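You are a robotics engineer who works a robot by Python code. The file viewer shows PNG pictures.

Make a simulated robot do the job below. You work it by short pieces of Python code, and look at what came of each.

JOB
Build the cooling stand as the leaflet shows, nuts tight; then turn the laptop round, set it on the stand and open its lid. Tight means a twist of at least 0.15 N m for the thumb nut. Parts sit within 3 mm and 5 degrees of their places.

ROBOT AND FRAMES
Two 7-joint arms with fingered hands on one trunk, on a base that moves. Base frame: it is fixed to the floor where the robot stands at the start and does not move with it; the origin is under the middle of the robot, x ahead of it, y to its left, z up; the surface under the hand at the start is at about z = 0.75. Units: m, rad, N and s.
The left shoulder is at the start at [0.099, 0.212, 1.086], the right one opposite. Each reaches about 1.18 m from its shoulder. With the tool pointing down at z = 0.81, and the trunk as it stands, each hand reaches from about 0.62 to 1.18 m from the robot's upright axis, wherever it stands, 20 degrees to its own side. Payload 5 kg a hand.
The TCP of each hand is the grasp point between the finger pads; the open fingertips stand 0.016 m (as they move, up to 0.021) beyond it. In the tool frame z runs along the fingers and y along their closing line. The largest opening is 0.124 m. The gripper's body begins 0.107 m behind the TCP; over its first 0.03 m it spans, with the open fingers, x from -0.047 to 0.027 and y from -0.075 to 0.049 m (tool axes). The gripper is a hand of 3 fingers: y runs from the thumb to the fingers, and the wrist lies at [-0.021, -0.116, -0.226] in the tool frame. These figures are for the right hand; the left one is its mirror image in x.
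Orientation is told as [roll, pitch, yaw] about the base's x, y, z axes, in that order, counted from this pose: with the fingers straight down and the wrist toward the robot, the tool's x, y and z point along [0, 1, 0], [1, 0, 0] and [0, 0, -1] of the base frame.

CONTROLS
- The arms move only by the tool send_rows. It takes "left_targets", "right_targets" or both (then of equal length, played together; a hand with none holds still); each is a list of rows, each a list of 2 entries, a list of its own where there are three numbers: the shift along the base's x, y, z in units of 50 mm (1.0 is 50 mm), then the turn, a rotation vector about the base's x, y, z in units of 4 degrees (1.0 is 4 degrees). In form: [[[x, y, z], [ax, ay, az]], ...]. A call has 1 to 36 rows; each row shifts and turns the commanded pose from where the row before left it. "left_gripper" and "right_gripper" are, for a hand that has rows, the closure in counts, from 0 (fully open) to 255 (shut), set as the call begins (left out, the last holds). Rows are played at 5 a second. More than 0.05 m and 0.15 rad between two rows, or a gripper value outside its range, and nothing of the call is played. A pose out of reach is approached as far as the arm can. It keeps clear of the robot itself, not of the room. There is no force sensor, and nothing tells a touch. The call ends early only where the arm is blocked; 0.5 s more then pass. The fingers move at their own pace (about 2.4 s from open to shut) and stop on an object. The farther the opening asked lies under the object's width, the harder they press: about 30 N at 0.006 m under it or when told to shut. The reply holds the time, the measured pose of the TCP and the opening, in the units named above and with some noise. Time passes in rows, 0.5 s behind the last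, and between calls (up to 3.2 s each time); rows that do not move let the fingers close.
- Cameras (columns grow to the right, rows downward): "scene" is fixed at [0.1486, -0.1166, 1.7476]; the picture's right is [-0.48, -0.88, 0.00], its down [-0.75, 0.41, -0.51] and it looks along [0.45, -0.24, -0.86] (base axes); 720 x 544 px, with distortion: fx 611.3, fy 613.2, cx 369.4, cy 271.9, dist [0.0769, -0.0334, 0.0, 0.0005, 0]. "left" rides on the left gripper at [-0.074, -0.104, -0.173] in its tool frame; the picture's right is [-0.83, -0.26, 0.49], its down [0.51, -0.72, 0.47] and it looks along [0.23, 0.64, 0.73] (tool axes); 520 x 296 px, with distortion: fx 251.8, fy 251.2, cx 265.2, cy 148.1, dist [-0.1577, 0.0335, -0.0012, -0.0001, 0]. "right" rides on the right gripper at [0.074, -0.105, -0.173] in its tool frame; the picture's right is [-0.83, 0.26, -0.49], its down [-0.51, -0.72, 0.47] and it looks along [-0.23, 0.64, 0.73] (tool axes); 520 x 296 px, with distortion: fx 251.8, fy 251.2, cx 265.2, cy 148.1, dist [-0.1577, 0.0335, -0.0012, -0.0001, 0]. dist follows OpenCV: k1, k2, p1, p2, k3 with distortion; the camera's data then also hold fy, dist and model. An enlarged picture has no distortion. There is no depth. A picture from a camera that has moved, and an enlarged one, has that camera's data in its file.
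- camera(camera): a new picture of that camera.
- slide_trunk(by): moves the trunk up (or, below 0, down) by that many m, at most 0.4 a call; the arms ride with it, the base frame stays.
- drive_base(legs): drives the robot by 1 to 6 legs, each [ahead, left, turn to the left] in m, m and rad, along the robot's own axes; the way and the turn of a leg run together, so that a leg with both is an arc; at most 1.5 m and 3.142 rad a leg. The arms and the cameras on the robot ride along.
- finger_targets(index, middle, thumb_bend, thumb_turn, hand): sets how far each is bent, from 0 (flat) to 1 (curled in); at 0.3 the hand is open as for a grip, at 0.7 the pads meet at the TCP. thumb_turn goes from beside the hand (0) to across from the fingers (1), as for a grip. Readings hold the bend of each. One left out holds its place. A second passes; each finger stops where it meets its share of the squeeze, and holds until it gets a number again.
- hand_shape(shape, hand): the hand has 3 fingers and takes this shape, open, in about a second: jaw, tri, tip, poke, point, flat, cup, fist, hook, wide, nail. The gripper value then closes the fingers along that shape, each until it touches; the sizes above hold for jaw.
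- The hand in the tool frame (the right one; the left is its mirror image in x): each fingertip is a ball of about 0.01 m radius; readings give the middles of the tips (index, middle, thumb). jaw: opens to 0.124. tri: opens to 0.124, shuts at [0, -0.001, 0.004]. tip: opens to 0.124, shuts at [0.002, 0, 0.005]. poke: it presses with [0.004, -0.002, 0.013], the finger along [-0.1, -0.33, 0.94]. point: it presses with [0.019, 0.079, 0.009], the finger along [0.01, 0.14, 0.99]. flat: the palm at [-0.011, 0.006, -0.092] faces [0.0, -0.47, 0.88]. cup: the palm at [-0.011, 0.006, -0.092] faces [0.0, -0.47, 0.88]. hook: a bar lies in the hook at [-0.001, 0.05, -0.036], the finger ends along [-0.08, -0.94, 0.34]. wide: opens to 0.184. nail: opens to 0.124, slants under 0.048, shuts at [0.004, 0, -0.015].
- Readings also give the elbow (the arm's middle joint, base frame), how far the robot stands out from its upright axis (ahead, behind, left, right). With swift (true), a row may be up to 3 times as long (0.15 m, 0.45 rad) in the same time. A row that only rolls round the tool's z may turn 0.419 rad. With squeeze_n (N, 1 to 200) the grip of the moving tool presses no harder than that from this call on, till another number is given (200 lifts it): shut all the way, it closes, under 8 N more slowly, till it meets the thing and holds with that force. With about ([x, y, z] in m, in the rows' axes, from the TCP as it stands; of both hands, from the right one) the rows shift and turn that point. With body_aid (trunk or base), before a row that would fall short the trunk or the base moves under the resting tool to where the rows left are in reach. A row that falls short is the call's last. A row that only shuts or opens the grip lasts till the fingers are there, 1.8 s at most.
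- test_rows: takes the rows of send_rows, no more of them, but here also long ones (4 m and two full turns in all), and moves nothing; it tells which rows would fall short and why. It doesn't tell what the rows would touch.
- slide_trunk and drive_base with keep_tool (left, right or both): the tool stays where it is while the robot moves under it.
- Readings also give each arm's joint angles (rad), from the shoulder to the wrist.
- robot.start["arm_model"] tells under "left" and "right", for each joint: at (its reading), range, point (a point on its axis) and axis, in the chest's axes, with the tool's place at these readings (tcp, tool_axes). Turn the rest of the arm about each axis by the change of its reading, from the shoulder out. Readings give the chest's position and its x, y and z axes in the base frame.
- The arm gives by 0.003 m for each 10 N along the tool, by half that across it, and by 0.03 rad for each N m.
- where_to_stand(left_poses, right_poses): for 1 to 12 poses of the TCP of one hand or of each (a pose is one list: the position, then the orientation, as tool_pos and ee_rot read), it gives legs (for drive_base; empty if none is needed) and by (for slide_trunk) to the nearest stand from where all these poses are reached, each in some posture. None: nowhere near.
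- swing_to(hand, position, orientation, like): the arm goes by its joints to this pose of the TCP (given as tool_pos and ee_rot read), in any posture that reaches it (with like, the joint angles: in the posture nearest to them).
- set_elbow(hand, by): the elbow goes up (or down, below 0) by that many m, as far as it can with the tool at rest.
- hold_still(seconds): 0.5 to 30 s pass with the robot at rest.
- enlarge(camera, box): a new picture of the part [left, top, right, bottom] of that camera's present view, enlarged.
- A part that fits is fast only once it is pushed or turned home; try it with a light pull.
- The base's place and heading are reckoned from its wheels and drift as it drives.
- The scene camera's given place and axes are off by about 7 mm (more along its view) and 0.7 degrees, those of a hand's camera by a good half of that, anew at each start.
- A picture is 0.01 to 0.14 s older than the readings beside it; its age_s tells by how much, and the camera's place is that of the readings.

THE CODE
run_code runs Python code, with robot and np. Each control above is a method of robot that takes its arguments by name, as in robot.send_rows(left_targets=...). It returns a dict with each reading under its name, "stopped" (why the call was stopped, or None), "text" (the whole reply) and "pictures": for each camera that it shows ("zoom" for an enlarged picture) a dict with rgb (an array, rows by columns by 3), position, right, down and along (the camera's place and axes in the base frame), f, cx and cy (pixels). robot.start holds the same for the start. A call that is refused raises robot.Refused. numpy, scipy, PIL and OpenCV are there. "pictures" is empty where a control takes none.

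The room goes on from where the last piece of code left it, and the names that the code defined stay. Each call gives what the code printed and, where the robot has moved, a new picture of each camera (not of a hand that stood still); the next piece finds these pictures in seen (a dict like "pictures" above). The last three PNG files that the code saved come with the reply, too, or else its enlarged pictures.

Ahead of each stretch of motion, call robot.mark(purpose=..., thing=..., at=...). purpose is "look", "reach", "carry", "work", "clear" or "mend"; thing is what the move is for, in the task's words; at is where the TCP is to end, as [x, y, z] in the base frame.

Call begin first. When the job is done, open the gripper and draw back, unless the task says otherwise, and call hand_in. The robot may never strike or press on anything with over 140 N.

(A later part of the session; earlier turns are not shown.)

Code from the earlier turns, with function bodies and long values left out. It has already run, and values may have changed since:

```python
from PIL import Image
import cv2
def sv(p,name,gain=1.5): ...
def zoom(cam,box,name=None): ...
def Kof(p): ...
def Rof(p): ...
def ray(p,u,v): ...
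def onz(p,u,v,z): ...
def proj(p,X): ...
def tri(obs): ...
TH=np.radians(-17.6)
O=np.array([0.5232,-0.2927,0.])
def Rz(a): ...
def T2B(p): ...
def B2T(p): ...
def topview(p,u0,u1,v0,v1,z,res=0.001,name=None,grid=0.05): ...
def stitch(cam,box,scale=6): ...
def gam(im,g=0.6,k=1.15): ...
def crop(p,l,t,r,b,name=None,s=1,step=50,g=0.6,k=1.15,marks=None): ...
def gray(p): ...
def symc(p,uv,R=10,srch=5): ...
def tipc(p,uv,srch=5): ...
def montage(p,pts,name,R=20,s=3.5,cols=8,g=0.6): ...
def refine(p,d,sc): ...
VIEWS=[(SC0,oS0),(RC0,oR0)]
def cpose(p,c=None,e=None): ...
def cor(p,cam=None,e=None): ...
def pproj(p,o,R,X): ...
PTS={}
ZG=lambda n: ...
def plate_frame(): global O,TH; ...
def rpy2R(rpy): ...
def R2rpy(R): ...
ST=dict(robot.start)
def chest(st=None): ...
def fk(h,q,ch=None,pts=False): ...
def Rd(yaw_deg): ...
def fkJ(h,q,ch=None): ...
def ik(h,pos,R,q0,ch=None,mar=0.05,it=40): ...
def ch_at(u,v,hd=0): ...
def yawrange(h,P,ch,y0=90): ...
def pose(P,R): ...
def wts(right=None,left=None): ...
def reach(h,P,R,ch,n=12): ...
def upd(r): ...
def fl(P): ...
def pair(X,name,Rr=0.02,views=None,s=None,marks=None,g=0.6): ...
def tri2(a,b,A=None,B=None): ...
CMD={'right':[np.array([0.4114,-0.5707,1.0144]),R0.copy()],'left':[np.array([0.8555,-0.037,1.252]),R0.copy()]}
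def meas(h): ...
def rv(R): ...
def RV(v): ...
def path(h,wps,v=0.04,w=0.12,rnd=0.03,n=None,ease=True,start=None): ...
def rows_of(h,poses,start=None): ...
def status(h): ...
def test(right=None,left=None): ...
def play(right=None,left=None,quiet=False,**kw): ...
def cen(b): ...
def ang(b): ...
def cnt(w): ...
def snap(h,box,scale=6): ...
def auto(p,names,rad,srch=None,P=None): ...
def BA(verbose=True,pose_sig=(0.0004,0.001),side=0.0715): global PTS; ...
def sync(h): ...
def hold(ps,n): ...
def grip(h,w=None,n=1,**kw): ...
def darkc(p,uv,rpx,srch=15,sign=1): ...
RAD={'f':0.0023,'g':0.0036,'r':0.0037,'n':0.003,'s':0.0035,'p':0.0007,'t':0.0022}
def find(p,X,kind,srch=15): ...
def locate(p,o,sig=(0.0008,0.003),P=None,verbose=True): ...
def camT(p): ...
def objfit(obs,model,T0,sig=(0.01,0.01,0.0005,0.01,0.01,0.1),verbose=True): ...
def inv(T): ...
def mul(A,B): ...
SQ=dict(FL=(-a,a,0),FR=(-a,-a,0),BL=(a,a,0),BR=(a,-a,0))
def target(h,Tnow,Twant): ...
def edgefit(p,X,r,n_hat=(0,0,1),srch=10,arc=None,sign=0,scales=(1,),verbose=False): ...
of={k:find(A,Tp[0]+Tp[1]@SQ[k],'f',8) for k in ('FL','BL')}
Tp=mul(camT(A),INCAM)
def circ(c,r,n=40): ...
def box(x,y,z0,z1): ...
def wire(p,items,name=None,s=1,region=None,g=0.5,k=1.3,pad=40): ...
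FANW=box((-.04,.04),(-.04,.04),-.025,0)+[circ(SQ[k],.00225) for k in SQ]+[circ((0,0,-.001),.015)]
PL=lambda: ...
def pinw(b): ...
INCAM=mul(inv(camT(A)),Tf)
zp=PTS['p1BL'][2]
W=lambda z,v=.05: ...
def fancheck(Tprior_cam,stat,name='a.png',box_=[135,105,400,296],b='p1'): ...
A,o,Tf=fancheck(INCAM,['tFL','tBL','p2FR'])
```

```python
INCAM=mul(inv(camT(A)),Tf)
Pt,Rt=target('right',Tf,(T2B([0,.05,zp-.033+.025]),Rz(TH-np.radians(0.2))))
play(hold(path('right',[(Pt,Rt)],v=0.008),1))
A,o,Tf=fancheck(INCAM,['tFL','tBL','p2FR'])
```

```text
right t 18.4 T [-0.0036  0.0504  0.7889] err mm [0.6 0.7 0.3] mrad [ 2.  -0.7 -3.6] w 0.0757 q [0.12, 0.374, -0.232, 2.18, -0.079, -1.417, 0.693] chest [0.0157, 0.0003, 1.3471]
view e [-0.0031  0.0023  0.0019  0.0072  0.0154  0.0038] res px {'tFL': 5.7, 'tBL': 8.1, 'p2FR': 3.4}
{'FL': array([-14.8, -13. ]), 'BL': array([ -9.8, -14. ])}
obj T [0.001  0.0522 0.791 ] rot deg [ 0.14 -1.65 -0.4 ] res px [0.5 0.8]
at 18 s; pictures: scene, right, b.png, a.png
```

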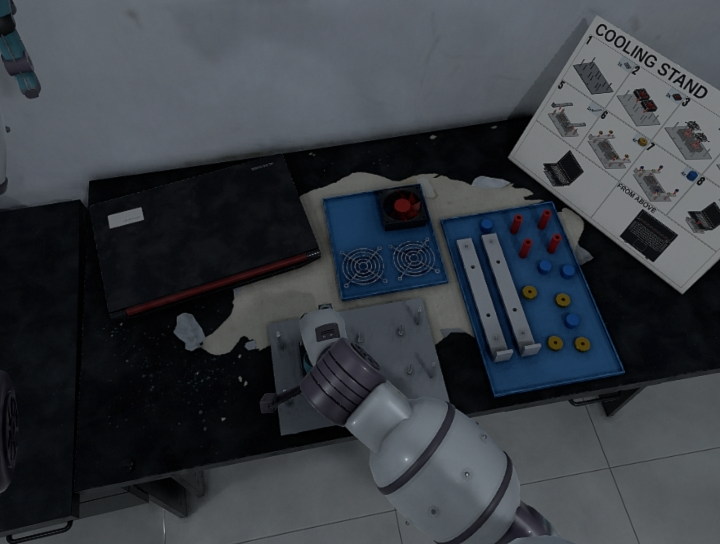

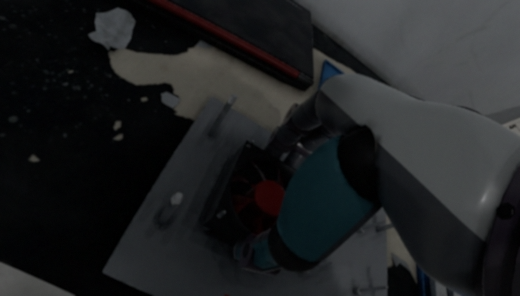

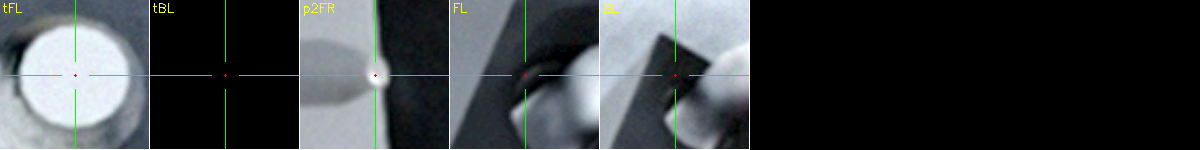

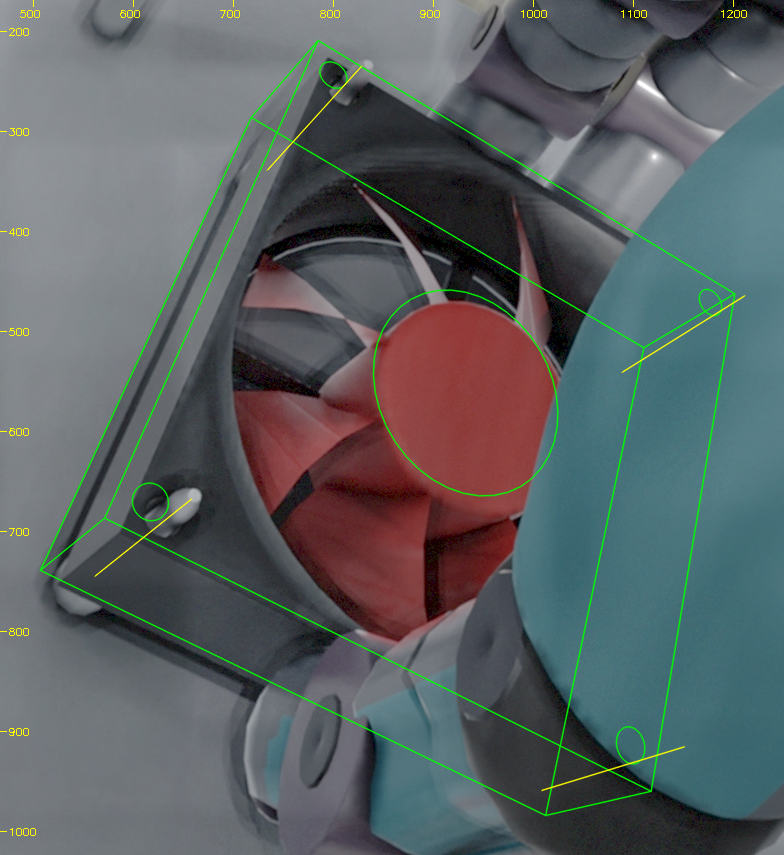

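```python
BA()
robot.mark(purpose='clear',thing='fan',at=fl(CMD['right'][0]+[0,0,0.05]))
grip('right',0.102)
c=cen('f2'); Rg=Rd(ang('f2')); G=c+Rg@[0,-0.0025,0.0025]
robot.mark(purpose='reach',thing='fan',at=fl(G))
P0,Ra=CMD['right']
play(hold(path('right',[(P0+[0,0,0.065],Ra),(G+[0,0,0.07],Rg),(G+[0,0,0.028],Rg)]),2))
A=snap('right',[150,135,350,296],6)
crop(A,0,0,A['rgb'].shape[1],A['rgb'].shape[0],'a.png',0.75,100,0.5,1.3,marks=proj(cor(A),[PTS[n] for n in PTS if n[0] in 'g' or n[:2]=='f2']));
```

```text
cal [[ 0.0005 -0.002   0.0058 -0.0195 -0.0039  0.001 ]
 [-0.001  -0.0001 -0.0008  0.0031  0.0004 -0.0013]] 
sd [[0.0031 0.0027 0.003  0.0017 0.0023 0.0024]
 [0.0025 0.0025 0.0028 0.0025 0.0023 0.0025]]
0 scene rms 0.21 worst p2BL 0.5 [ 0. -0.  0. -0. -0.  0.]
1 right rms 0.26 worst f2BL 0.6 [-0.0001  0.     -0.0009  0.0003 -0.0013 -0.0003]
2 right rms 0.12 worst f1BL 0.2 [ 0.0003 -0.0002  0.0001  0.0007  0.0008  0.0009]
3 right rms 0.08 worst f2FL 0.1 [-0.0003  0.0001 -0.      0.0003 -0.0005 -0.0005]
4 right rms 0.11 worst tBL 0.2 [-0.0001  0.0001  0.0001 -0.0006  0.0011 -0.0003]
z {'f': 0.7787, 'g': 0.7618, 'n': 0.7629, 'p': 0.7989, 'r': 0.7683, 's': 0.7986, 't': 0.8197} sd xy [0.0026 0.0026] sd z 0.0029
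plate [ 0.5068 -0.2798  0.    ] -17.62123851013509
right t 20.0 T [-0.0042  0.0505  0.7893] err mm [0.6 0.7 0.7] mrad [ 3.  -1.7 -3.6] w 0.1051 q [0.12, 0.372, -0.232, 2.18, -0.079, -1.417, 0.693] chest [0.0155, 0.0003, 1.3471]
tips [[0.0084, 0.0614, 0.0057], [-0.0165, 0.0625, 0.0051], [0.0002, -0.0622, 0.0046]] bend [0.36, 0.36, 0.36, 0.98]
right t 23.5 T [ 0.2905 -0.1434  0.8051] err mm [0.1 0.8 0.9] mrad [ 2.9 -3.1 -1.6] w 0.1053 q [0.56, 0.552, -0.024, 1.511, 0.335, -1.185, 0.353] chest [0.0162, 0.0005, 1.3465]
at 23 s; pictures: scene, right, a.png
```

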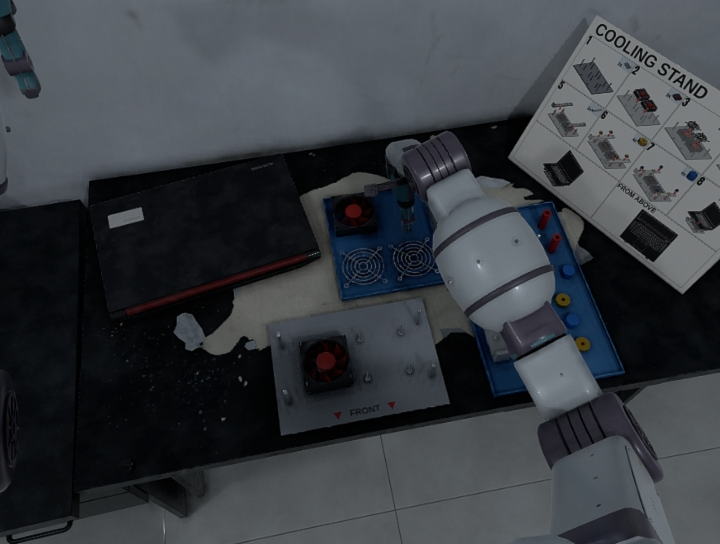

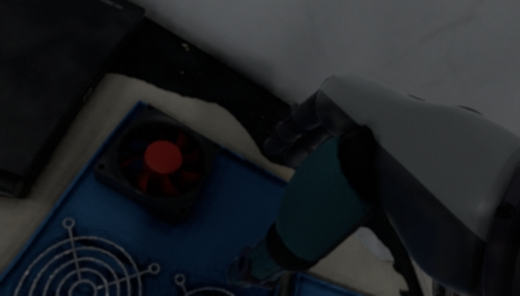

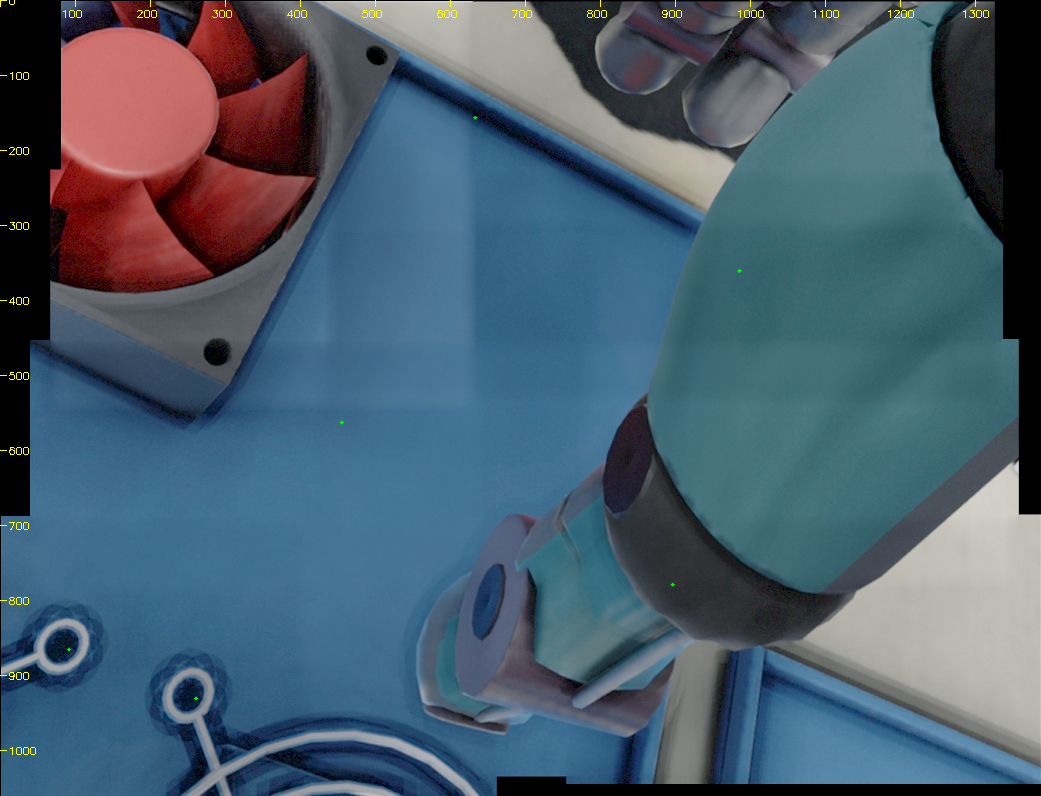

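```python
S1=snap('scene',[255,180,460,440],6)
A=snap('right',[40,90,260,296],6)
crop(S1,0,0,S1['rgb'].shape[1],S1['rgb'].shape[0],'a.png',0.75,100,0.6,1.2,marks=proj(cor(S1),[PTS[n] for n in PTS if n[0] in 'gpt' or n[:2]=='f1']))
crop(A,0,0,A['rgb'].shape[1],A['rgb'].shape[0],'b.png',0.7,100,0.5,1.3,marks=proj(cor(A),[PTS[n] for n in PTS if n[0] in 'g' or n[:2]=='f1']));
```

```text
at 23 s; pictures: a.png, b.png
```

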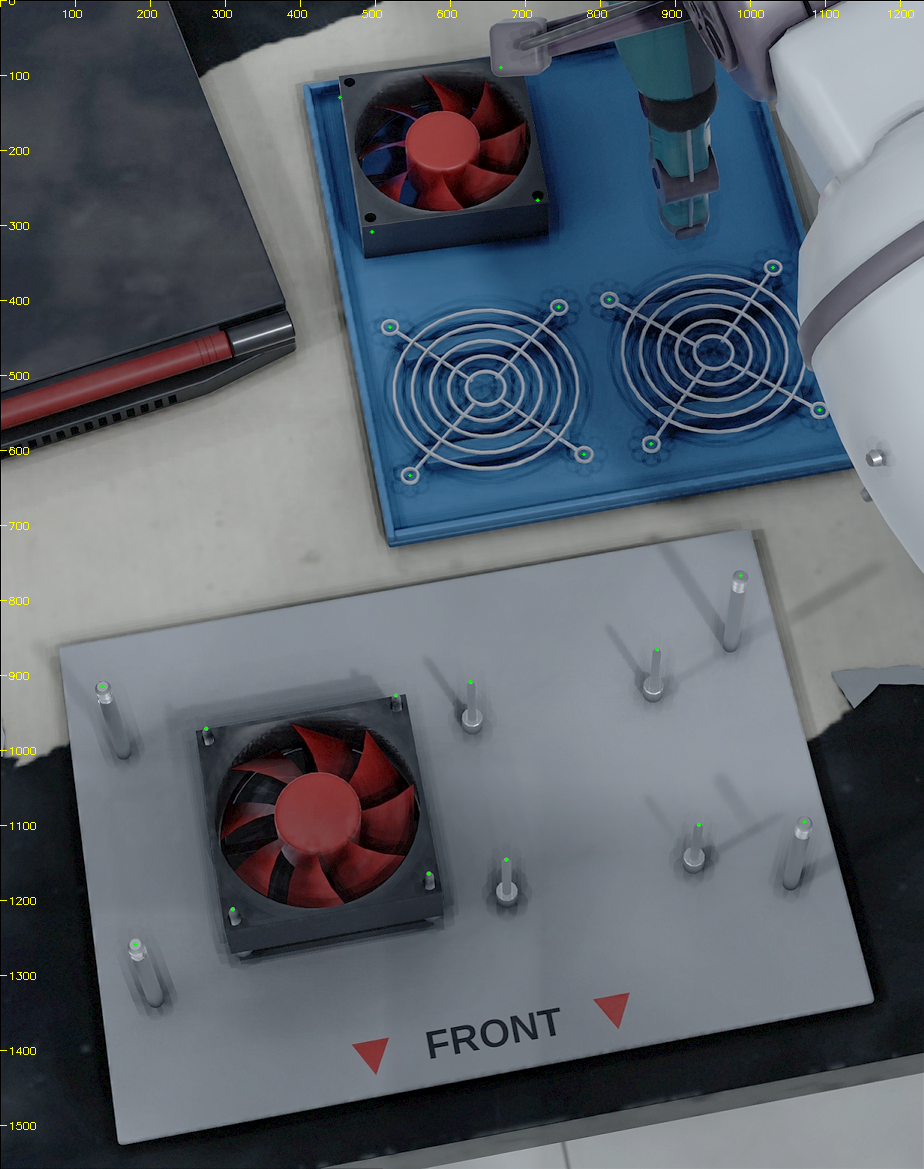

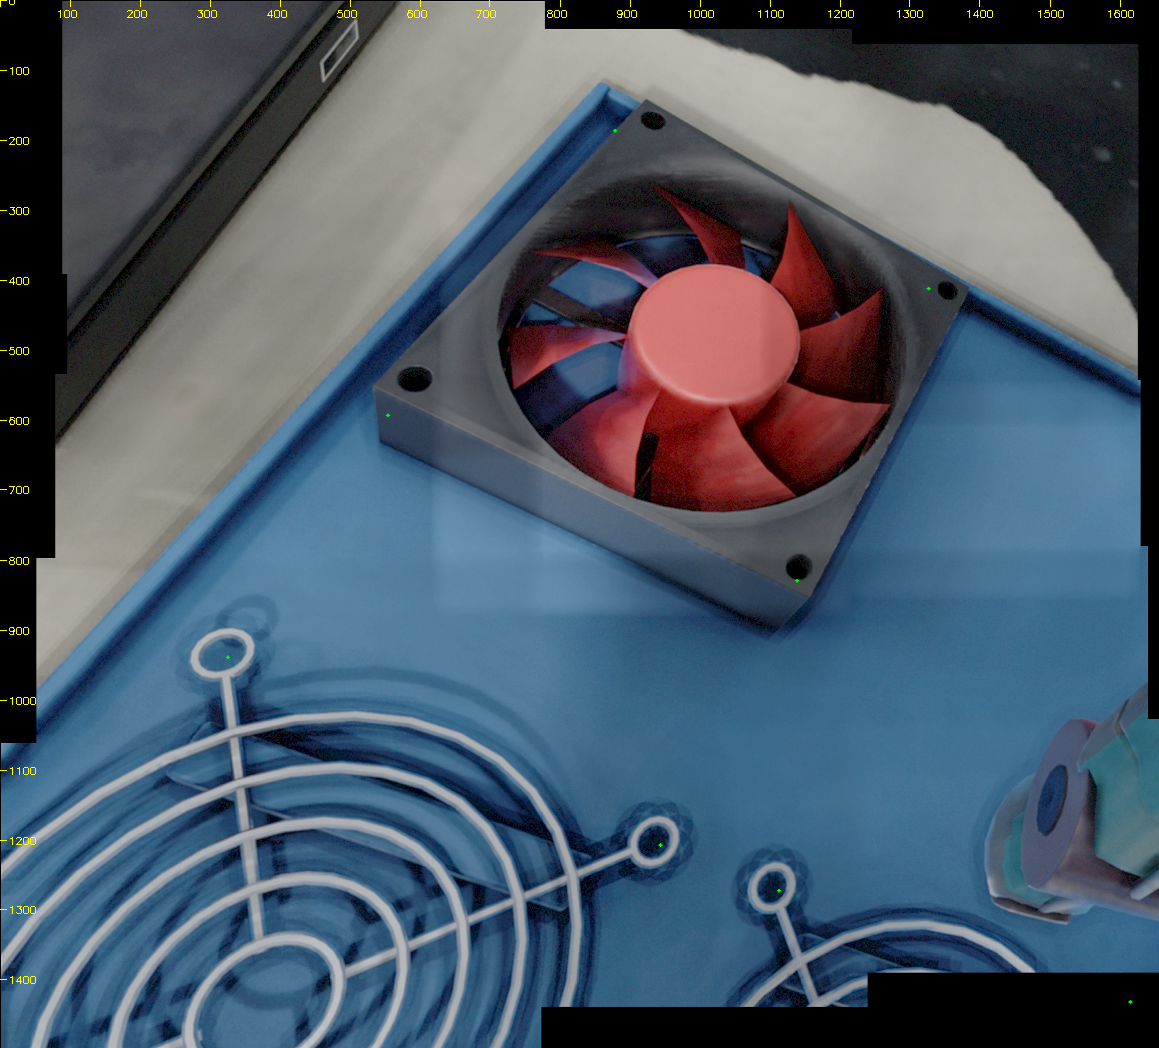

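```python
oo={n:find(A,PTS[n],'g',14) for n in ['g1BL','g1BR','g2BL']}
oA={k:symc(A,darkc(A,np.array(v)/.7,15,6),20,2) for k,v in dict(BL=(652,121),BR=(947,290),FL=(415,379),FR=(798,567)).items()}
oS={k:symc(S1,darkc(S1,np.array(v)/.75,7,4),9,2) for k,v in dict(BL=(349,82),FL=(370,217),FR=(538,197)).items()}
montage(A,{**oo,**oA},'a.png',45,1.6)
A['sig']=(0.0008,0.003)
VIEWS.append((A,{**oo,**{'f3'+k:v for k,v in oA.items()}})); VIEWS.append((S1,{'f3'+k:v for k,v in oS.items()}))
BA(); print(B2T(cen('f3')),ang('f3'))
```

```text
cal [[ 0.0012 -0.0025  0.0061 -0.0196 -0.0048  0.0005]
 [-0.0007 -0.0002 -0.0006  0.0037 -0.0001 -0.0016]] 
sd [[0.003  0.0027 0.003  0.0016 0.0022 0.0023]
 [0.0025 0.0025 0.0027 0.0024 0.0022 0.0024]]
0 scene rms 0.22 worst p2BL 0.5 [ 0. -0. -0.  0.  0.  0.]
1 right rms 0.26 worst f2BL 0.6 [-0.0001  0.     -0.0005  0.0002 -0.0012 -0.0004]
2 right rms 0.08 worst f1BL 0.1 [ 0.0001 -0.0003  0.0003  0.0009  0.0003  0.001 ]
3 right rms 0.11 worst f2FL 0.2 [-0.0005  0.      0.0001  0.0007 -0.0008  0.    ]
4 right rms 0.12 worst tBL 0.2 [-0.0002  0.0001  0.0002 -0.0008  0.0009 -0.0004]
5 right rms 0.08 worst f3FR 0.1 [ 0.0007  0.0001 -0.0004 -0.0001  0.0008 -0.0007]
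6 scene rms 0.26 worst f3FR 0.4 [-0.  0.  0. -0. -0. -0.]
z {'f': 0.7784, 'g': 0.7615, 'n': 0.7626, 'p': 0.7987, 'r': 0.7681, 's': 0.7983, 't': 0.8196} sd xy [0.0025 0.0025] sd z 0.0029
plate [ 0.5073 -0.2798  0.    ] -17.585422326932118
[ 0.2977 -0.0491  0.7784] -1.8723351504083712
at 23 s; pictures: a.png
```

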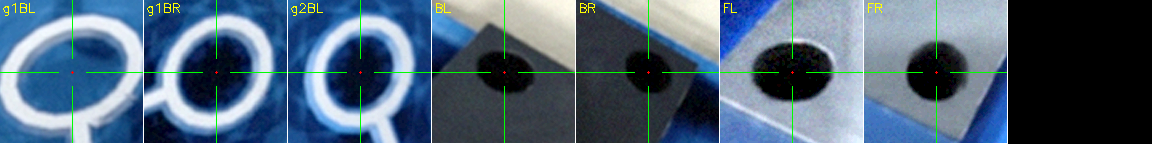

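```python
c=cen('f3'); Rg=Rd(ang('f3')); G=c+Rg@[0,-0.0025,0.003]
robot.mark(purpose='reach',thing='fan',at=fl(G))
play(path('right',[(G+[0,0,0.032],Rg),(G,Rg)],v=0.025,rnd=0.012))
grip('right',squeeze_n=15)
A=snap('right',[170,135,330,296],6)
oo={n:find(A,PTS[n],'g',14) for n in ['g1BL']}; locate(A,oo)
of={k:find(A,PTS['f3'+k],'f',25) for k in ('FL','BL')}
Tf=objfit([(A,of)],SQ,(cen('f3'),Rz(TH+np.radians(ang('f3')))),(0.01,0.01,0.0003,0.003,0.003,0.1))
wire(A,[(Tf,FANW,(0,255,0))],'a.png',1.0);
```

```text
right t 25.2 T [ 0.2952 -0.0481  0.7761] err mm [0.  0.9 0.7] mrad [ 0.9 -3.  -4.4] w 0.1053 q [0.62, 0.433, -0.119, 1.466, 0.194, -1.18, 0.436] chest [0.0163, 0.0003, 1.3464]
right t 27.3 T [ 0.2952 -0.0483  0.7765] err mm [-0.1  0.8  1.1] mrad [ 0.9 -3.  -4.4] w 0.0799 q [0.618, 0.433, -0.119, 1.466, 0.194, -1.18, 0.436] chest [0.0162, 0.0005, 1.3465]
tips [[0.0083, 0.0502, 0.0053], [-0.0157, 0.0518, 0.0047], [0.0001, -0.0466, 0.0049]] bend [0.44, 0.43, 0.45, 0.99]
view e [ 0.0008  0.0001  0.0002  0.0001  0.0019 -0.001 ] res px {'g1BL': 0.1}
obj T [ 0.2986 -0.049   0.7785] rot deg [ 0.01 -0.03 -1.69] res px [0.1 0.1]
at 27 s; pictures: scene, right, a.png
```

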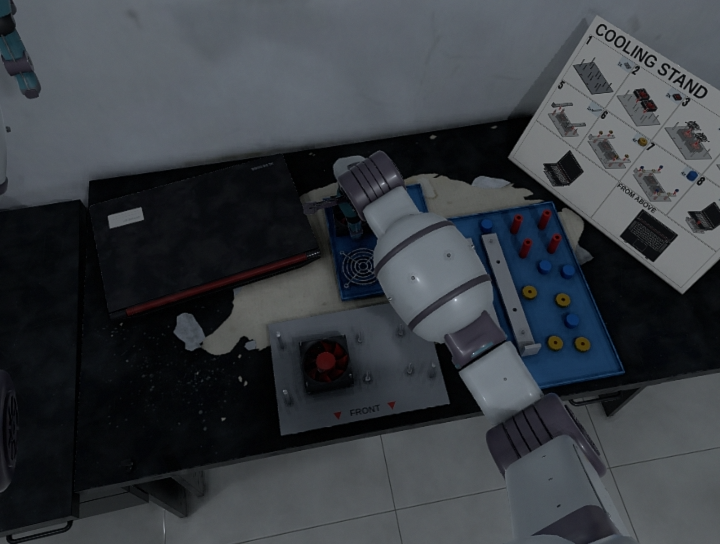

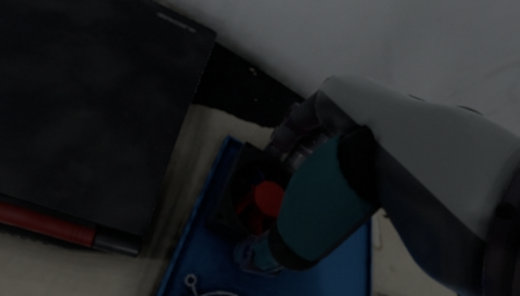

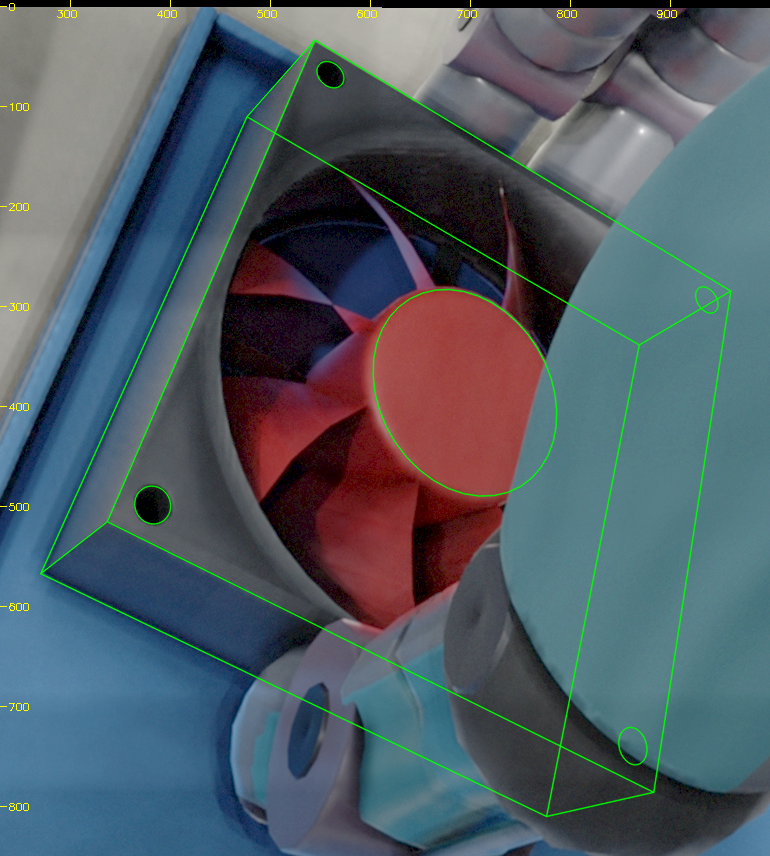

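```python
INCAM=mul(inv(camT(A)),Tf); zp=PTS['p1BL'][2]
Pt,Rt=target('right',Tf,W(zp+.025+.005,-.05))
robot.mark(purpose='carry',thing='fan',at=fl(Pt-[0,0,0.038]))
P0=CMD['right'][0]
play(hold(path('right',[(P0+[0,0,0.075],CMD['right'][1]),(Pt+[0,0,0.03],Rt),(Pt,Rt)]),2))
A,o,Tf=fancheck(INCAM,['tFL','tBL','p1FL','p1BL','p1FR'],box_=[50,70,310,270],b='p2')
```

```text
right t 30.2 T [-0.0034 -0.0504  0.8276] err mm [-0.  -0.2  2. ] mrad [-0.9 -0.4 -3.8] w 0.0744 q [0.019, 0.476, -0.009, 2.265, 0.12, -1.408, 0.6] chest [0.0158, 0.0005, 1.3477]
view e [-0.0017  0.0046  0.003   0.0189 -0.003   0.0082] res px {'tFL': 7.1, 'tBL': 5.6, 'p1FL': 7.7, 'p1BL': 0.6, 'p1FR': 2.4}
{'FL': array([1.3, 3.3]), 'BL': array([-0.5, -2.2])}
obj T [ 0.0014 -0.0497  0.8249] rot deg [ 1.   -1.02  0.88] res px [0.4 0.7]
at 30 s; pictures: scene, right, b.png, a.png
```

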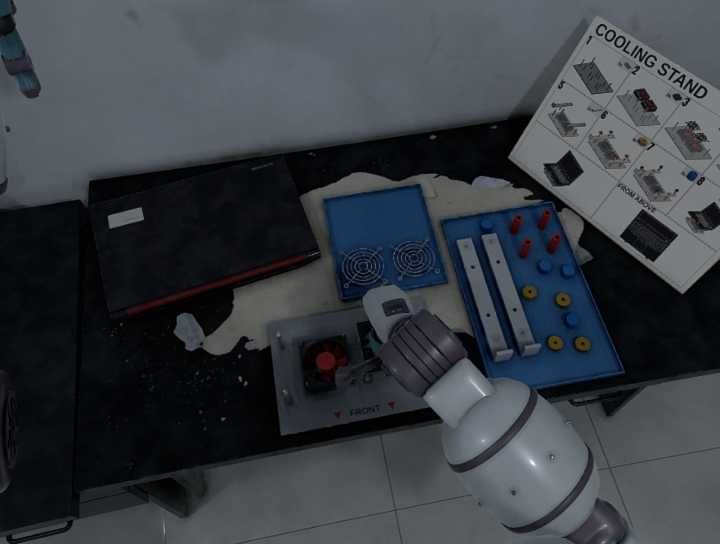

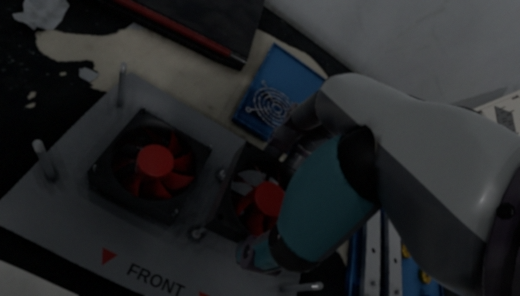

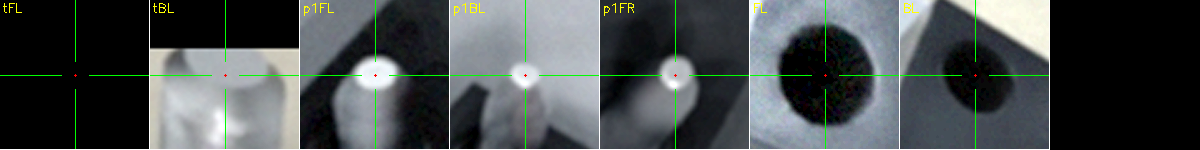

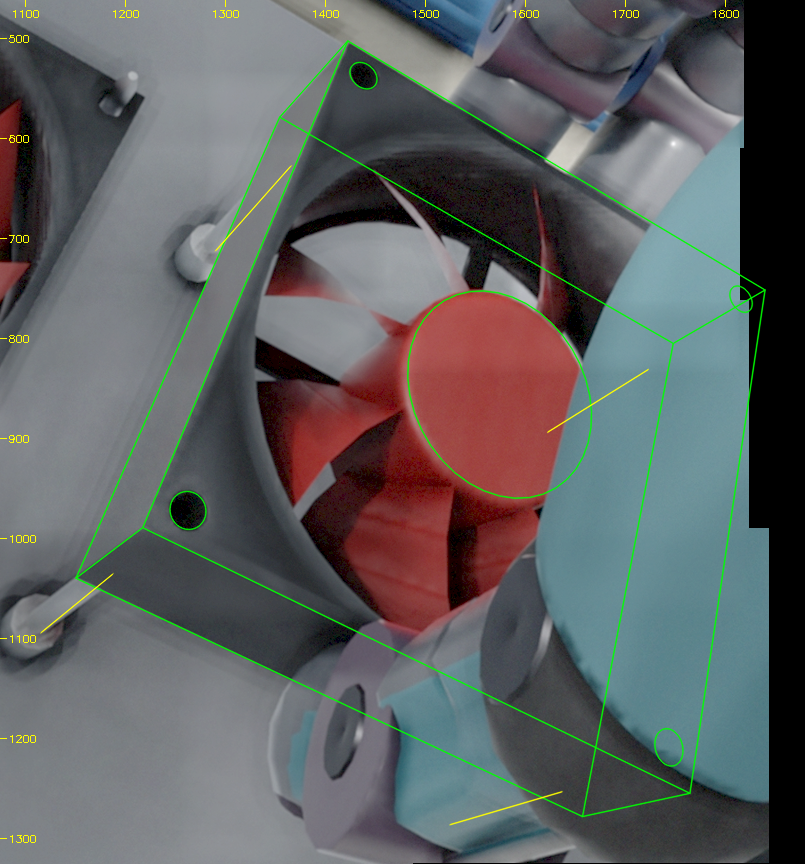

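```python
A.pop('e')
o={n:find(A,PTS[n],'p',12) for n in ['p1FL','p1BL','p1FR','p1BR']}
locate(A,o); Tp=mul(camT(A),INCAM)
of={k:find(A,Tp[0]+Tp[1]@SQ[k],'f',12) for k in ('FL','BL')}
Tf=objfit([(A,of)],SQ,Tp,(0.001,0.001,0.0004,0.005,0.005,0.01))
montage(A,{**o,**of},'b.png',30,2.5,8)
wire(A,[(Tf,FANW,(0,255,0)),(PL(),pinw('p2'),(255,255,0))],'a.png',1.0);
```

```text
view e [-0.001  -0.0001  0.0005 -0.     -0.0018  0.0014] res px {'p1FL': 0.2, 'p1BL': 0.3, 'p1FR': 0.2, 'p1BR': 0.4}
obj T [ 0.0001 -0.0497  0.8282] rot deg [ 0.42 -0.06  0.6 ] res px [0.4 0.7]
at 30 s; pictures: b.png, a.png
```

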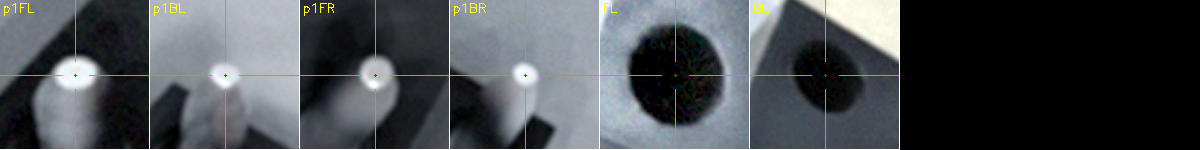

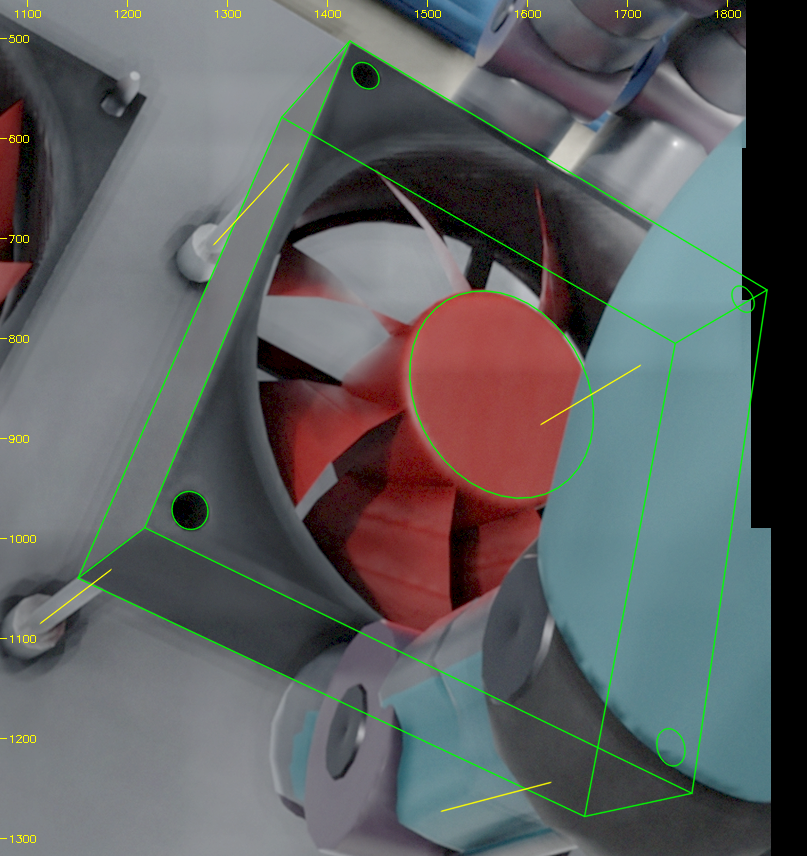

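```python
VIEWS.append((A,dict(o))); A['sig']=(0.0008,0.003)
INCAM=mul(inv(camT(A)),Tf)
Wy=lambda z,v,y:(T2B([0,v,z]),Rz(TH+np.radians(y)))
play(hold(path('right',[target('right',Tf,Wy(zp+.025+.002,-.05,.3)),target('right',Tf,Wy(zp+.025-.010,-.05,.3))],v=0.006,rnd=0.001),1))
A,o,Tf=fancheck(INCAM,['p1FL','p1BL','p1FR','p1BR'],box_=[70,85,310,270],b='p2')
```

```text
right t 31.3 T [-0.0034 -0.0497  0.8119] err mm [0.1 0.7 0.7] mrad [-0.6 -1.4 -7.7] w 0.0745 q [0.014, 0.466, -0.021, 2.243, 0.094, -1.389, 0.606] chest [0.0157, 0.0006, 1.3476]
view e [-0.0001  0.0002  0.     -0.0014 -0.0015  0.0002] res px {'p1FL': 0.1, 'p1BL': 0.1, 'p1FR': 0.3, 'p1BR': 0.5}
{'FL': array([-0.6, -0.5]), 'BL': array([ 0.7, -0.3])}
obj T [-0.0003 -0.0496  0.8142] rot deg [-0.15  0.01 -0.06] res px [0.1 0.1]
at 31 s; pictures: scene, right, b.png, a.png
```

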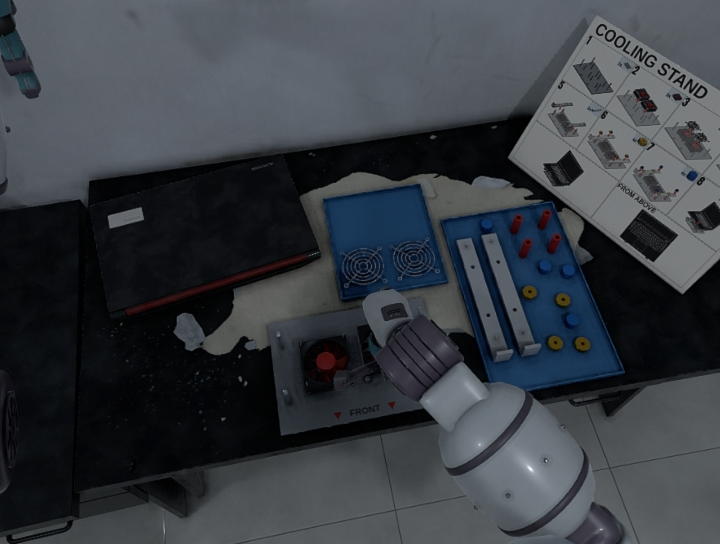

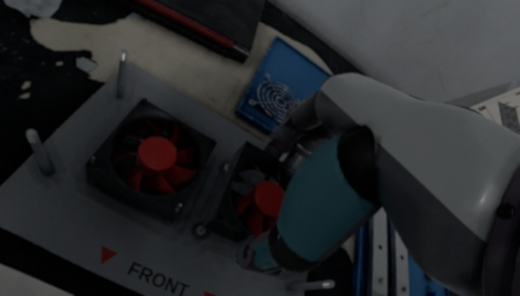

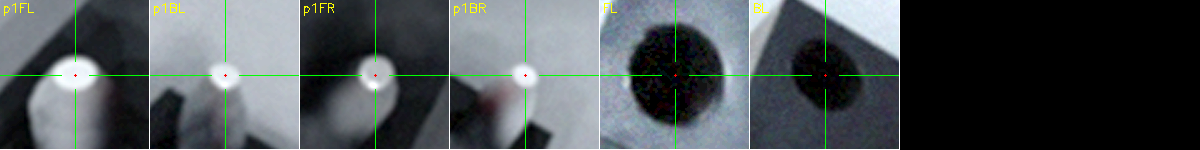

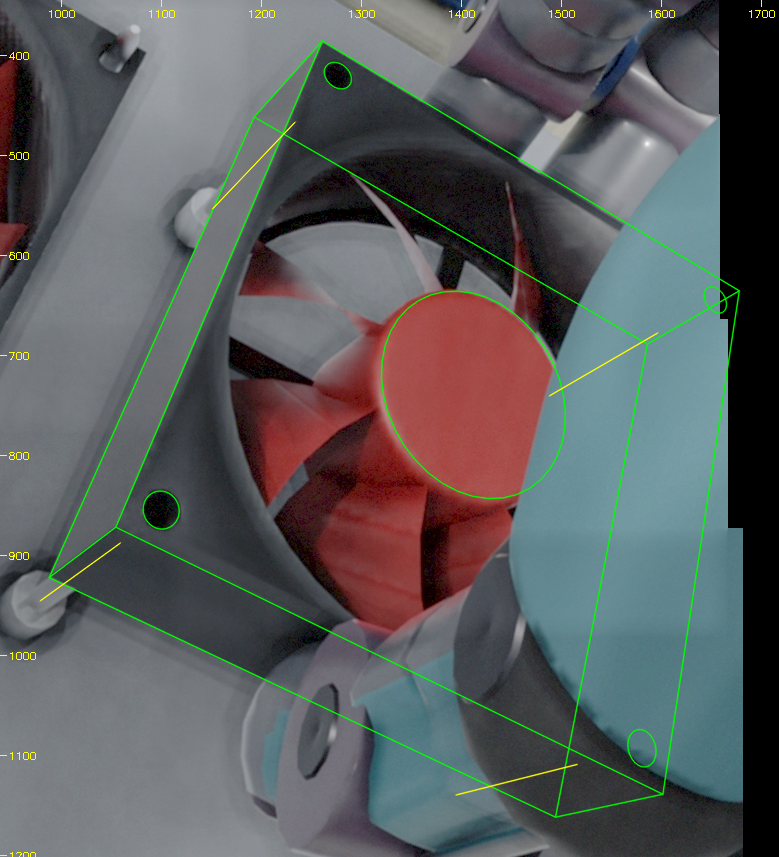

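```python
play(hold(path('right',[target('right',Tf,Wy(zp-.033+.025,-.05,0))],v=0.008),0))
zoom('right',[170,120,310,260],'a.png');
```

```text
right t 32.6 T [-0.0047 -0.0506  0.7883] err mm [-1.4  0.3  0.7] mrad [-3.1  0.7 -8.7] w 0.0745 q [-0.002, 0.454, -0.031, 2.203, 0.075, -1.335, 0.607] chest [0.0157, 0.0006, 1.3476]
at 33 s; pictures: scene, right, a.png
```

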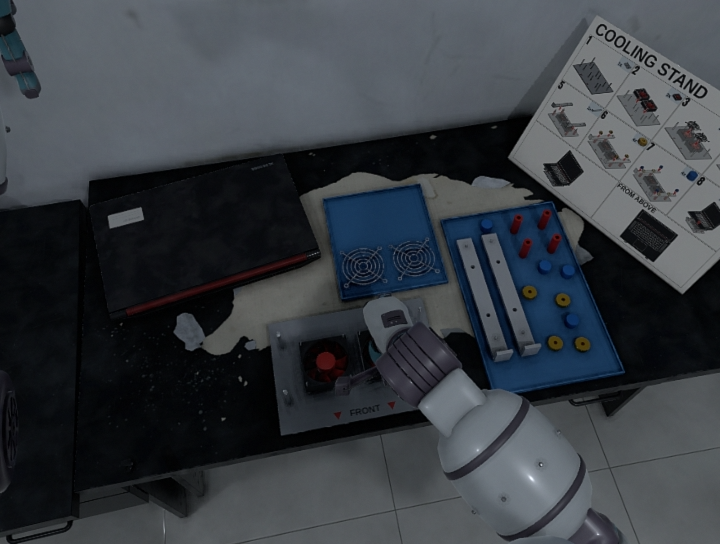

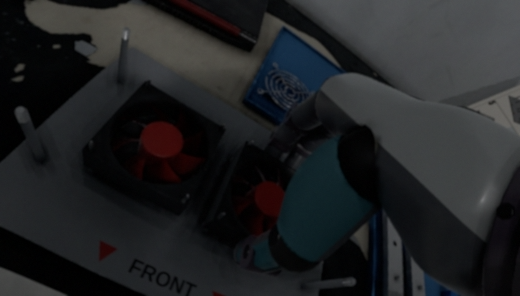

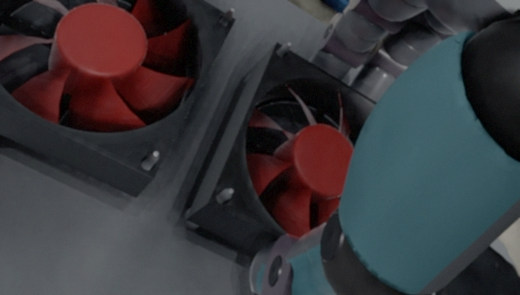

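```python
robot.mark(purpose='clear',thing='fan',at=fl(CMD['right'][0]+[0,0,0.045]))
grip('right',0.088)
c=cen('g1'); Rg=Rd(ang('g1')); G=c+Rg@[0.002,-0.002,-0.0075]
robot.mark(purpose='reach',thing='grille',at=fl(G))
P0,Ra=CMD['right']
play(hold(path('right',[(P0+[0,0,0.055],Ra),(G+[0,0,0.06],Rg),(G+[0,0,0.022],Rg)],rnd=0.02),2))
A=snap('right',[170,110,350,296],6); S2=snap('scene',[320,190,430,300],6)
P,R=meas('right'); tips=[P+R@np.array(t) for t in ST['right_fingertips']]; print(ST['right_fingertips'])
def sph(p,X,r):
    q=cor(p); d=X-q['position']; d/=np.linalg.norm(d); a=np.cross(d,[0,0,1.]); a/=np.linalg.norm(a); b=np.cross(d,a); t=np.linspace(0,2*np.pi,40)
    return X+r*(np.outer(np.cos(t),a)+np.outer(np.sin(t),b))
I=(np.zeros(3),np.eye(3))
GRW=[circ(SQ[k],.0033) for k in SQ]+[circ((0,0,0),r) for r in (.038,.008)]
Tg=(c,Rz(TH+np.radians(ang('g1'))))
wire(A,[(Tg,GRW,(0,255,0)),(I,[sph(A,X,0.009) for X in tips],(255,255,0))],'a.png',1.0,pad=80)
wire(S2,[(Tg,GRW,(0,255,0)),(I,[sph(S2,X,0.009) for X in tips],(255,255,0))],'b.png',2.0,pad=80);
```

```text
right t 34.1 T [-0.003  -0.0499  0.7892] err mm [0.3 0.9 1.6] mrad [-1.2 -1.4 -8.7] w 0.0892 q [-0.002, 0.456, -0.03, 2.204, 0.075, -1.335, 0.607] chest [0.0156, 0.0006, 1.3477]
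tips [[0.0089, 0.0542, 0.0046], [-0.0157, 0.0548, 0.0048], [0.0006, -0.0549, 0.004]] bend [0.42, 0.42, 0.41, 0.99]
right t 36.5 T [ 0.1798 -0.0429  0.793 ] err mm [0.7 1.3 2. ] mrad [ 3.8 -3.2 -5.1] w 0.0887 q [0.384, 0.445, -0.075, 1.813, 0.15, -1.311, 0.538] chest [0.0158, 0.0006, 1.3475]
[[0.0089, 0.0542, 0.0046], [-0.0157, 0.0548, 0.0048], [0.0006, -0.0549, 0.004]]
at 36 s; pictures: scene, right, a.png, b.png
```

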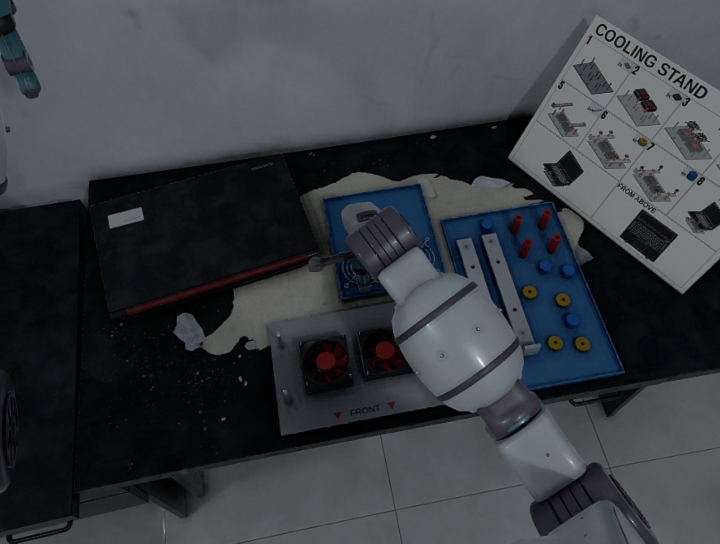

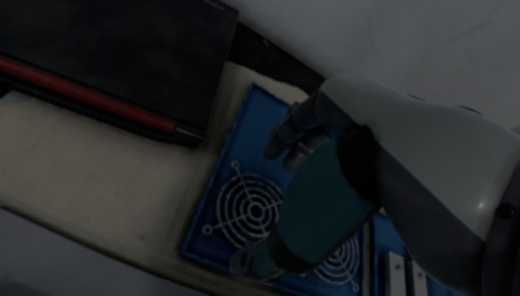

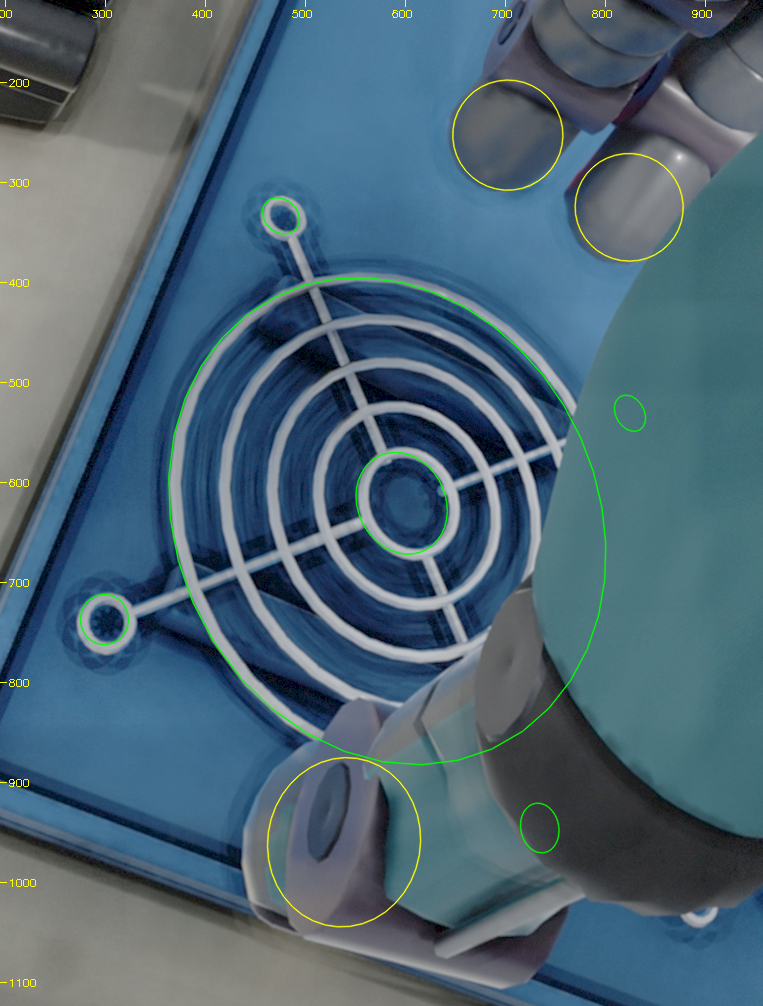

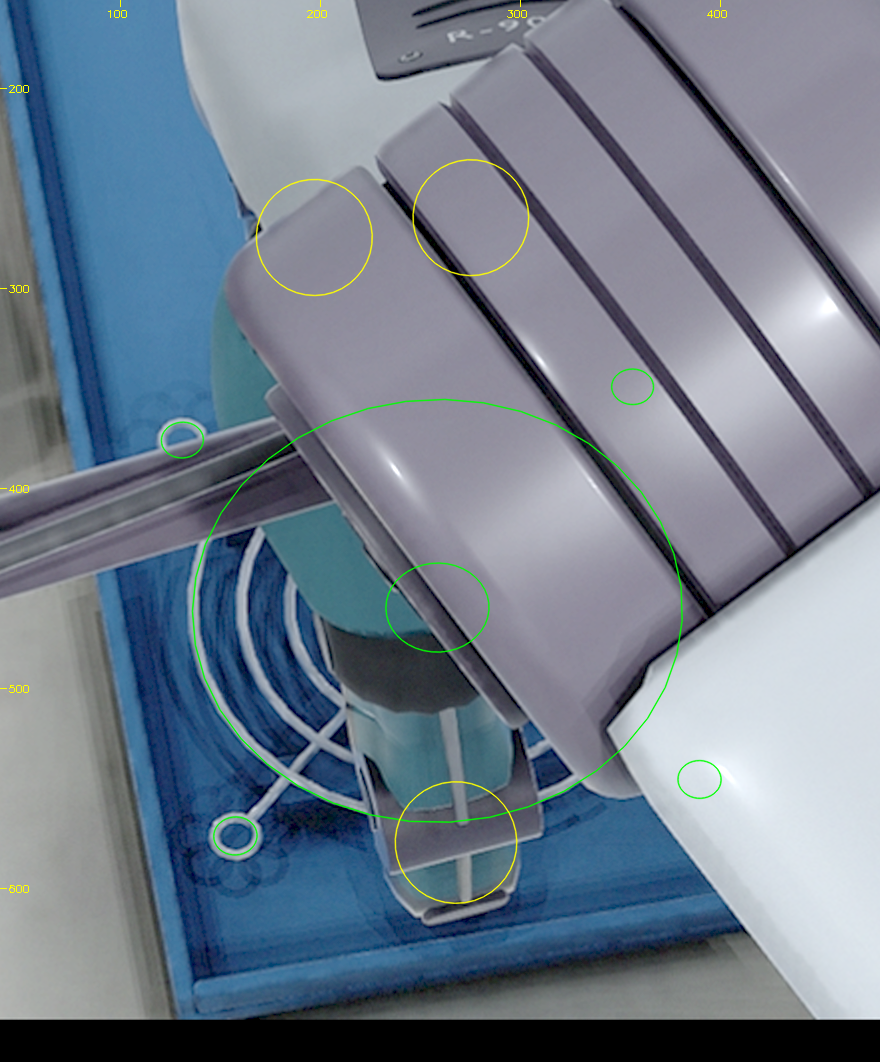

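```python
oo={n:find(A,PTS[n],'g',10) for n in ['g1BL','g1FL']}; locate(A,oo)
sync('right')
G=c+Rg@[0.002,0.0,-0.0095]
play(path('right',[(G,Rg)],v=0.008),right_gripper=cnt(0.081))
print(ST['right_fingertips'])
zoom('right',[180,130,340,296],'a.png');
```

```text
view e [-0.0002 -0.0003  0.0004  0.0007 -0.001  -0.0002] res px {'g1BL': 0.2, 'g1FL': 0.2}
right t 37.9 T [ 0.1803 -0.0453  0.771 ] err mm [-0.8 -1.1 -0. ] mrad [-3.   0.2  2.9] w 0.0812 q [0.377, 0.44, -0.086, 1.775, 0.14, -1.269, 0.531] chest [0.0158, 0.0006, 1.3475]
[[0.0078, 0.0505, 0.0052], [-0.015, 0.0501, 0.0048], [-0.0002, -0.0511, 0.0045]]
at 38 s; pictures: scene, right, a.png
```

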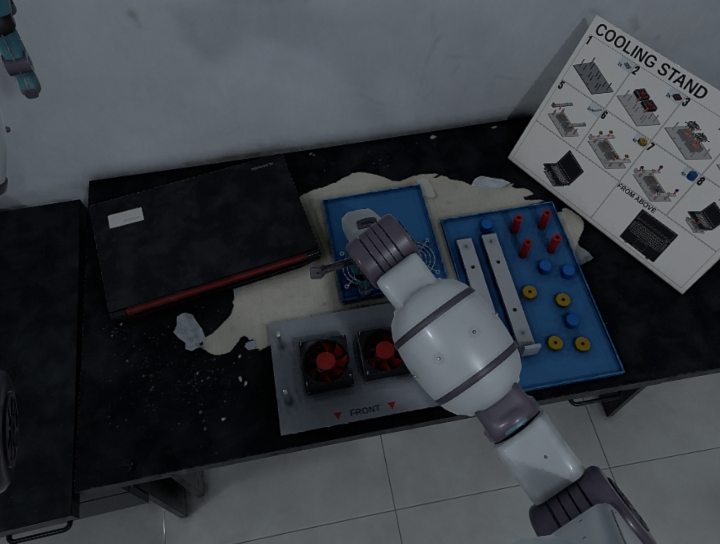

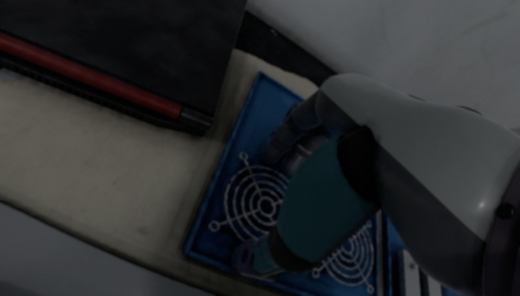

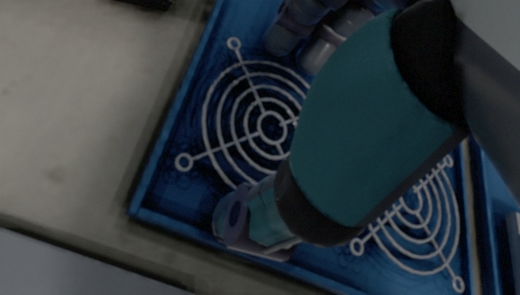

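```python
grip('right',squeeze_n=7,n=3)
A=snap('right',[175,130,400,296],6); S2=snap('scene',[320,220,430,310],6)
Tg=(c,Rz(TH+np.radians(ang('g1')))); Tg2=(cen('g2'),Rz(TH+np.radians(ang('g2'))))
GRW=[circ(SQ[k],.0033) for k in SQ]+[circ((0,0,0.0015),r) for r in (.038,.008)]
TRAYW=[np.array([[.1232,.0042,.758],[.1232,-.195,.758]]),np.array([[.1232,.0042,.758],[.25,.0042,.758]])]
P,R=meas('right'); tips=[P+R@np.array(t) for t in ST['right_fingertips']]
wire(A,[(Tg,GRW,(0,255,0)),(Tg2,GRW,(0,255,0)),(I,[sph(A,X,0.009) for X in tips],(255,255,0))],'a.png',0.9,pad=60)
wire(S2,[(Tg,GRW,(0,255,0)),(PL(),TRAYW,(255,0,0))],'b.png',1.5,pad=40);
```

```text
right t 39.5 T [ 0.181  -0.045   0.7707] err mm [-0.1 -0.7 -0.3] mrad [-3.   0.2  2.9] w 0.0697 q [0.377, 0.44, -0.086, 1.775, 0.138, -1.269, 0.531] chest [0.0157, 0.0007, 1.3475]
tips [[0.0085, 0.0437, 0.0052], [-0.0162, 0.0445, 0.0052], [-0.0005, -0.0468, 0.0038]] bend [0.48, 0.47, 0.47, 1.0]
at 40 s; pictures: scene, right, a.png, b.png
```

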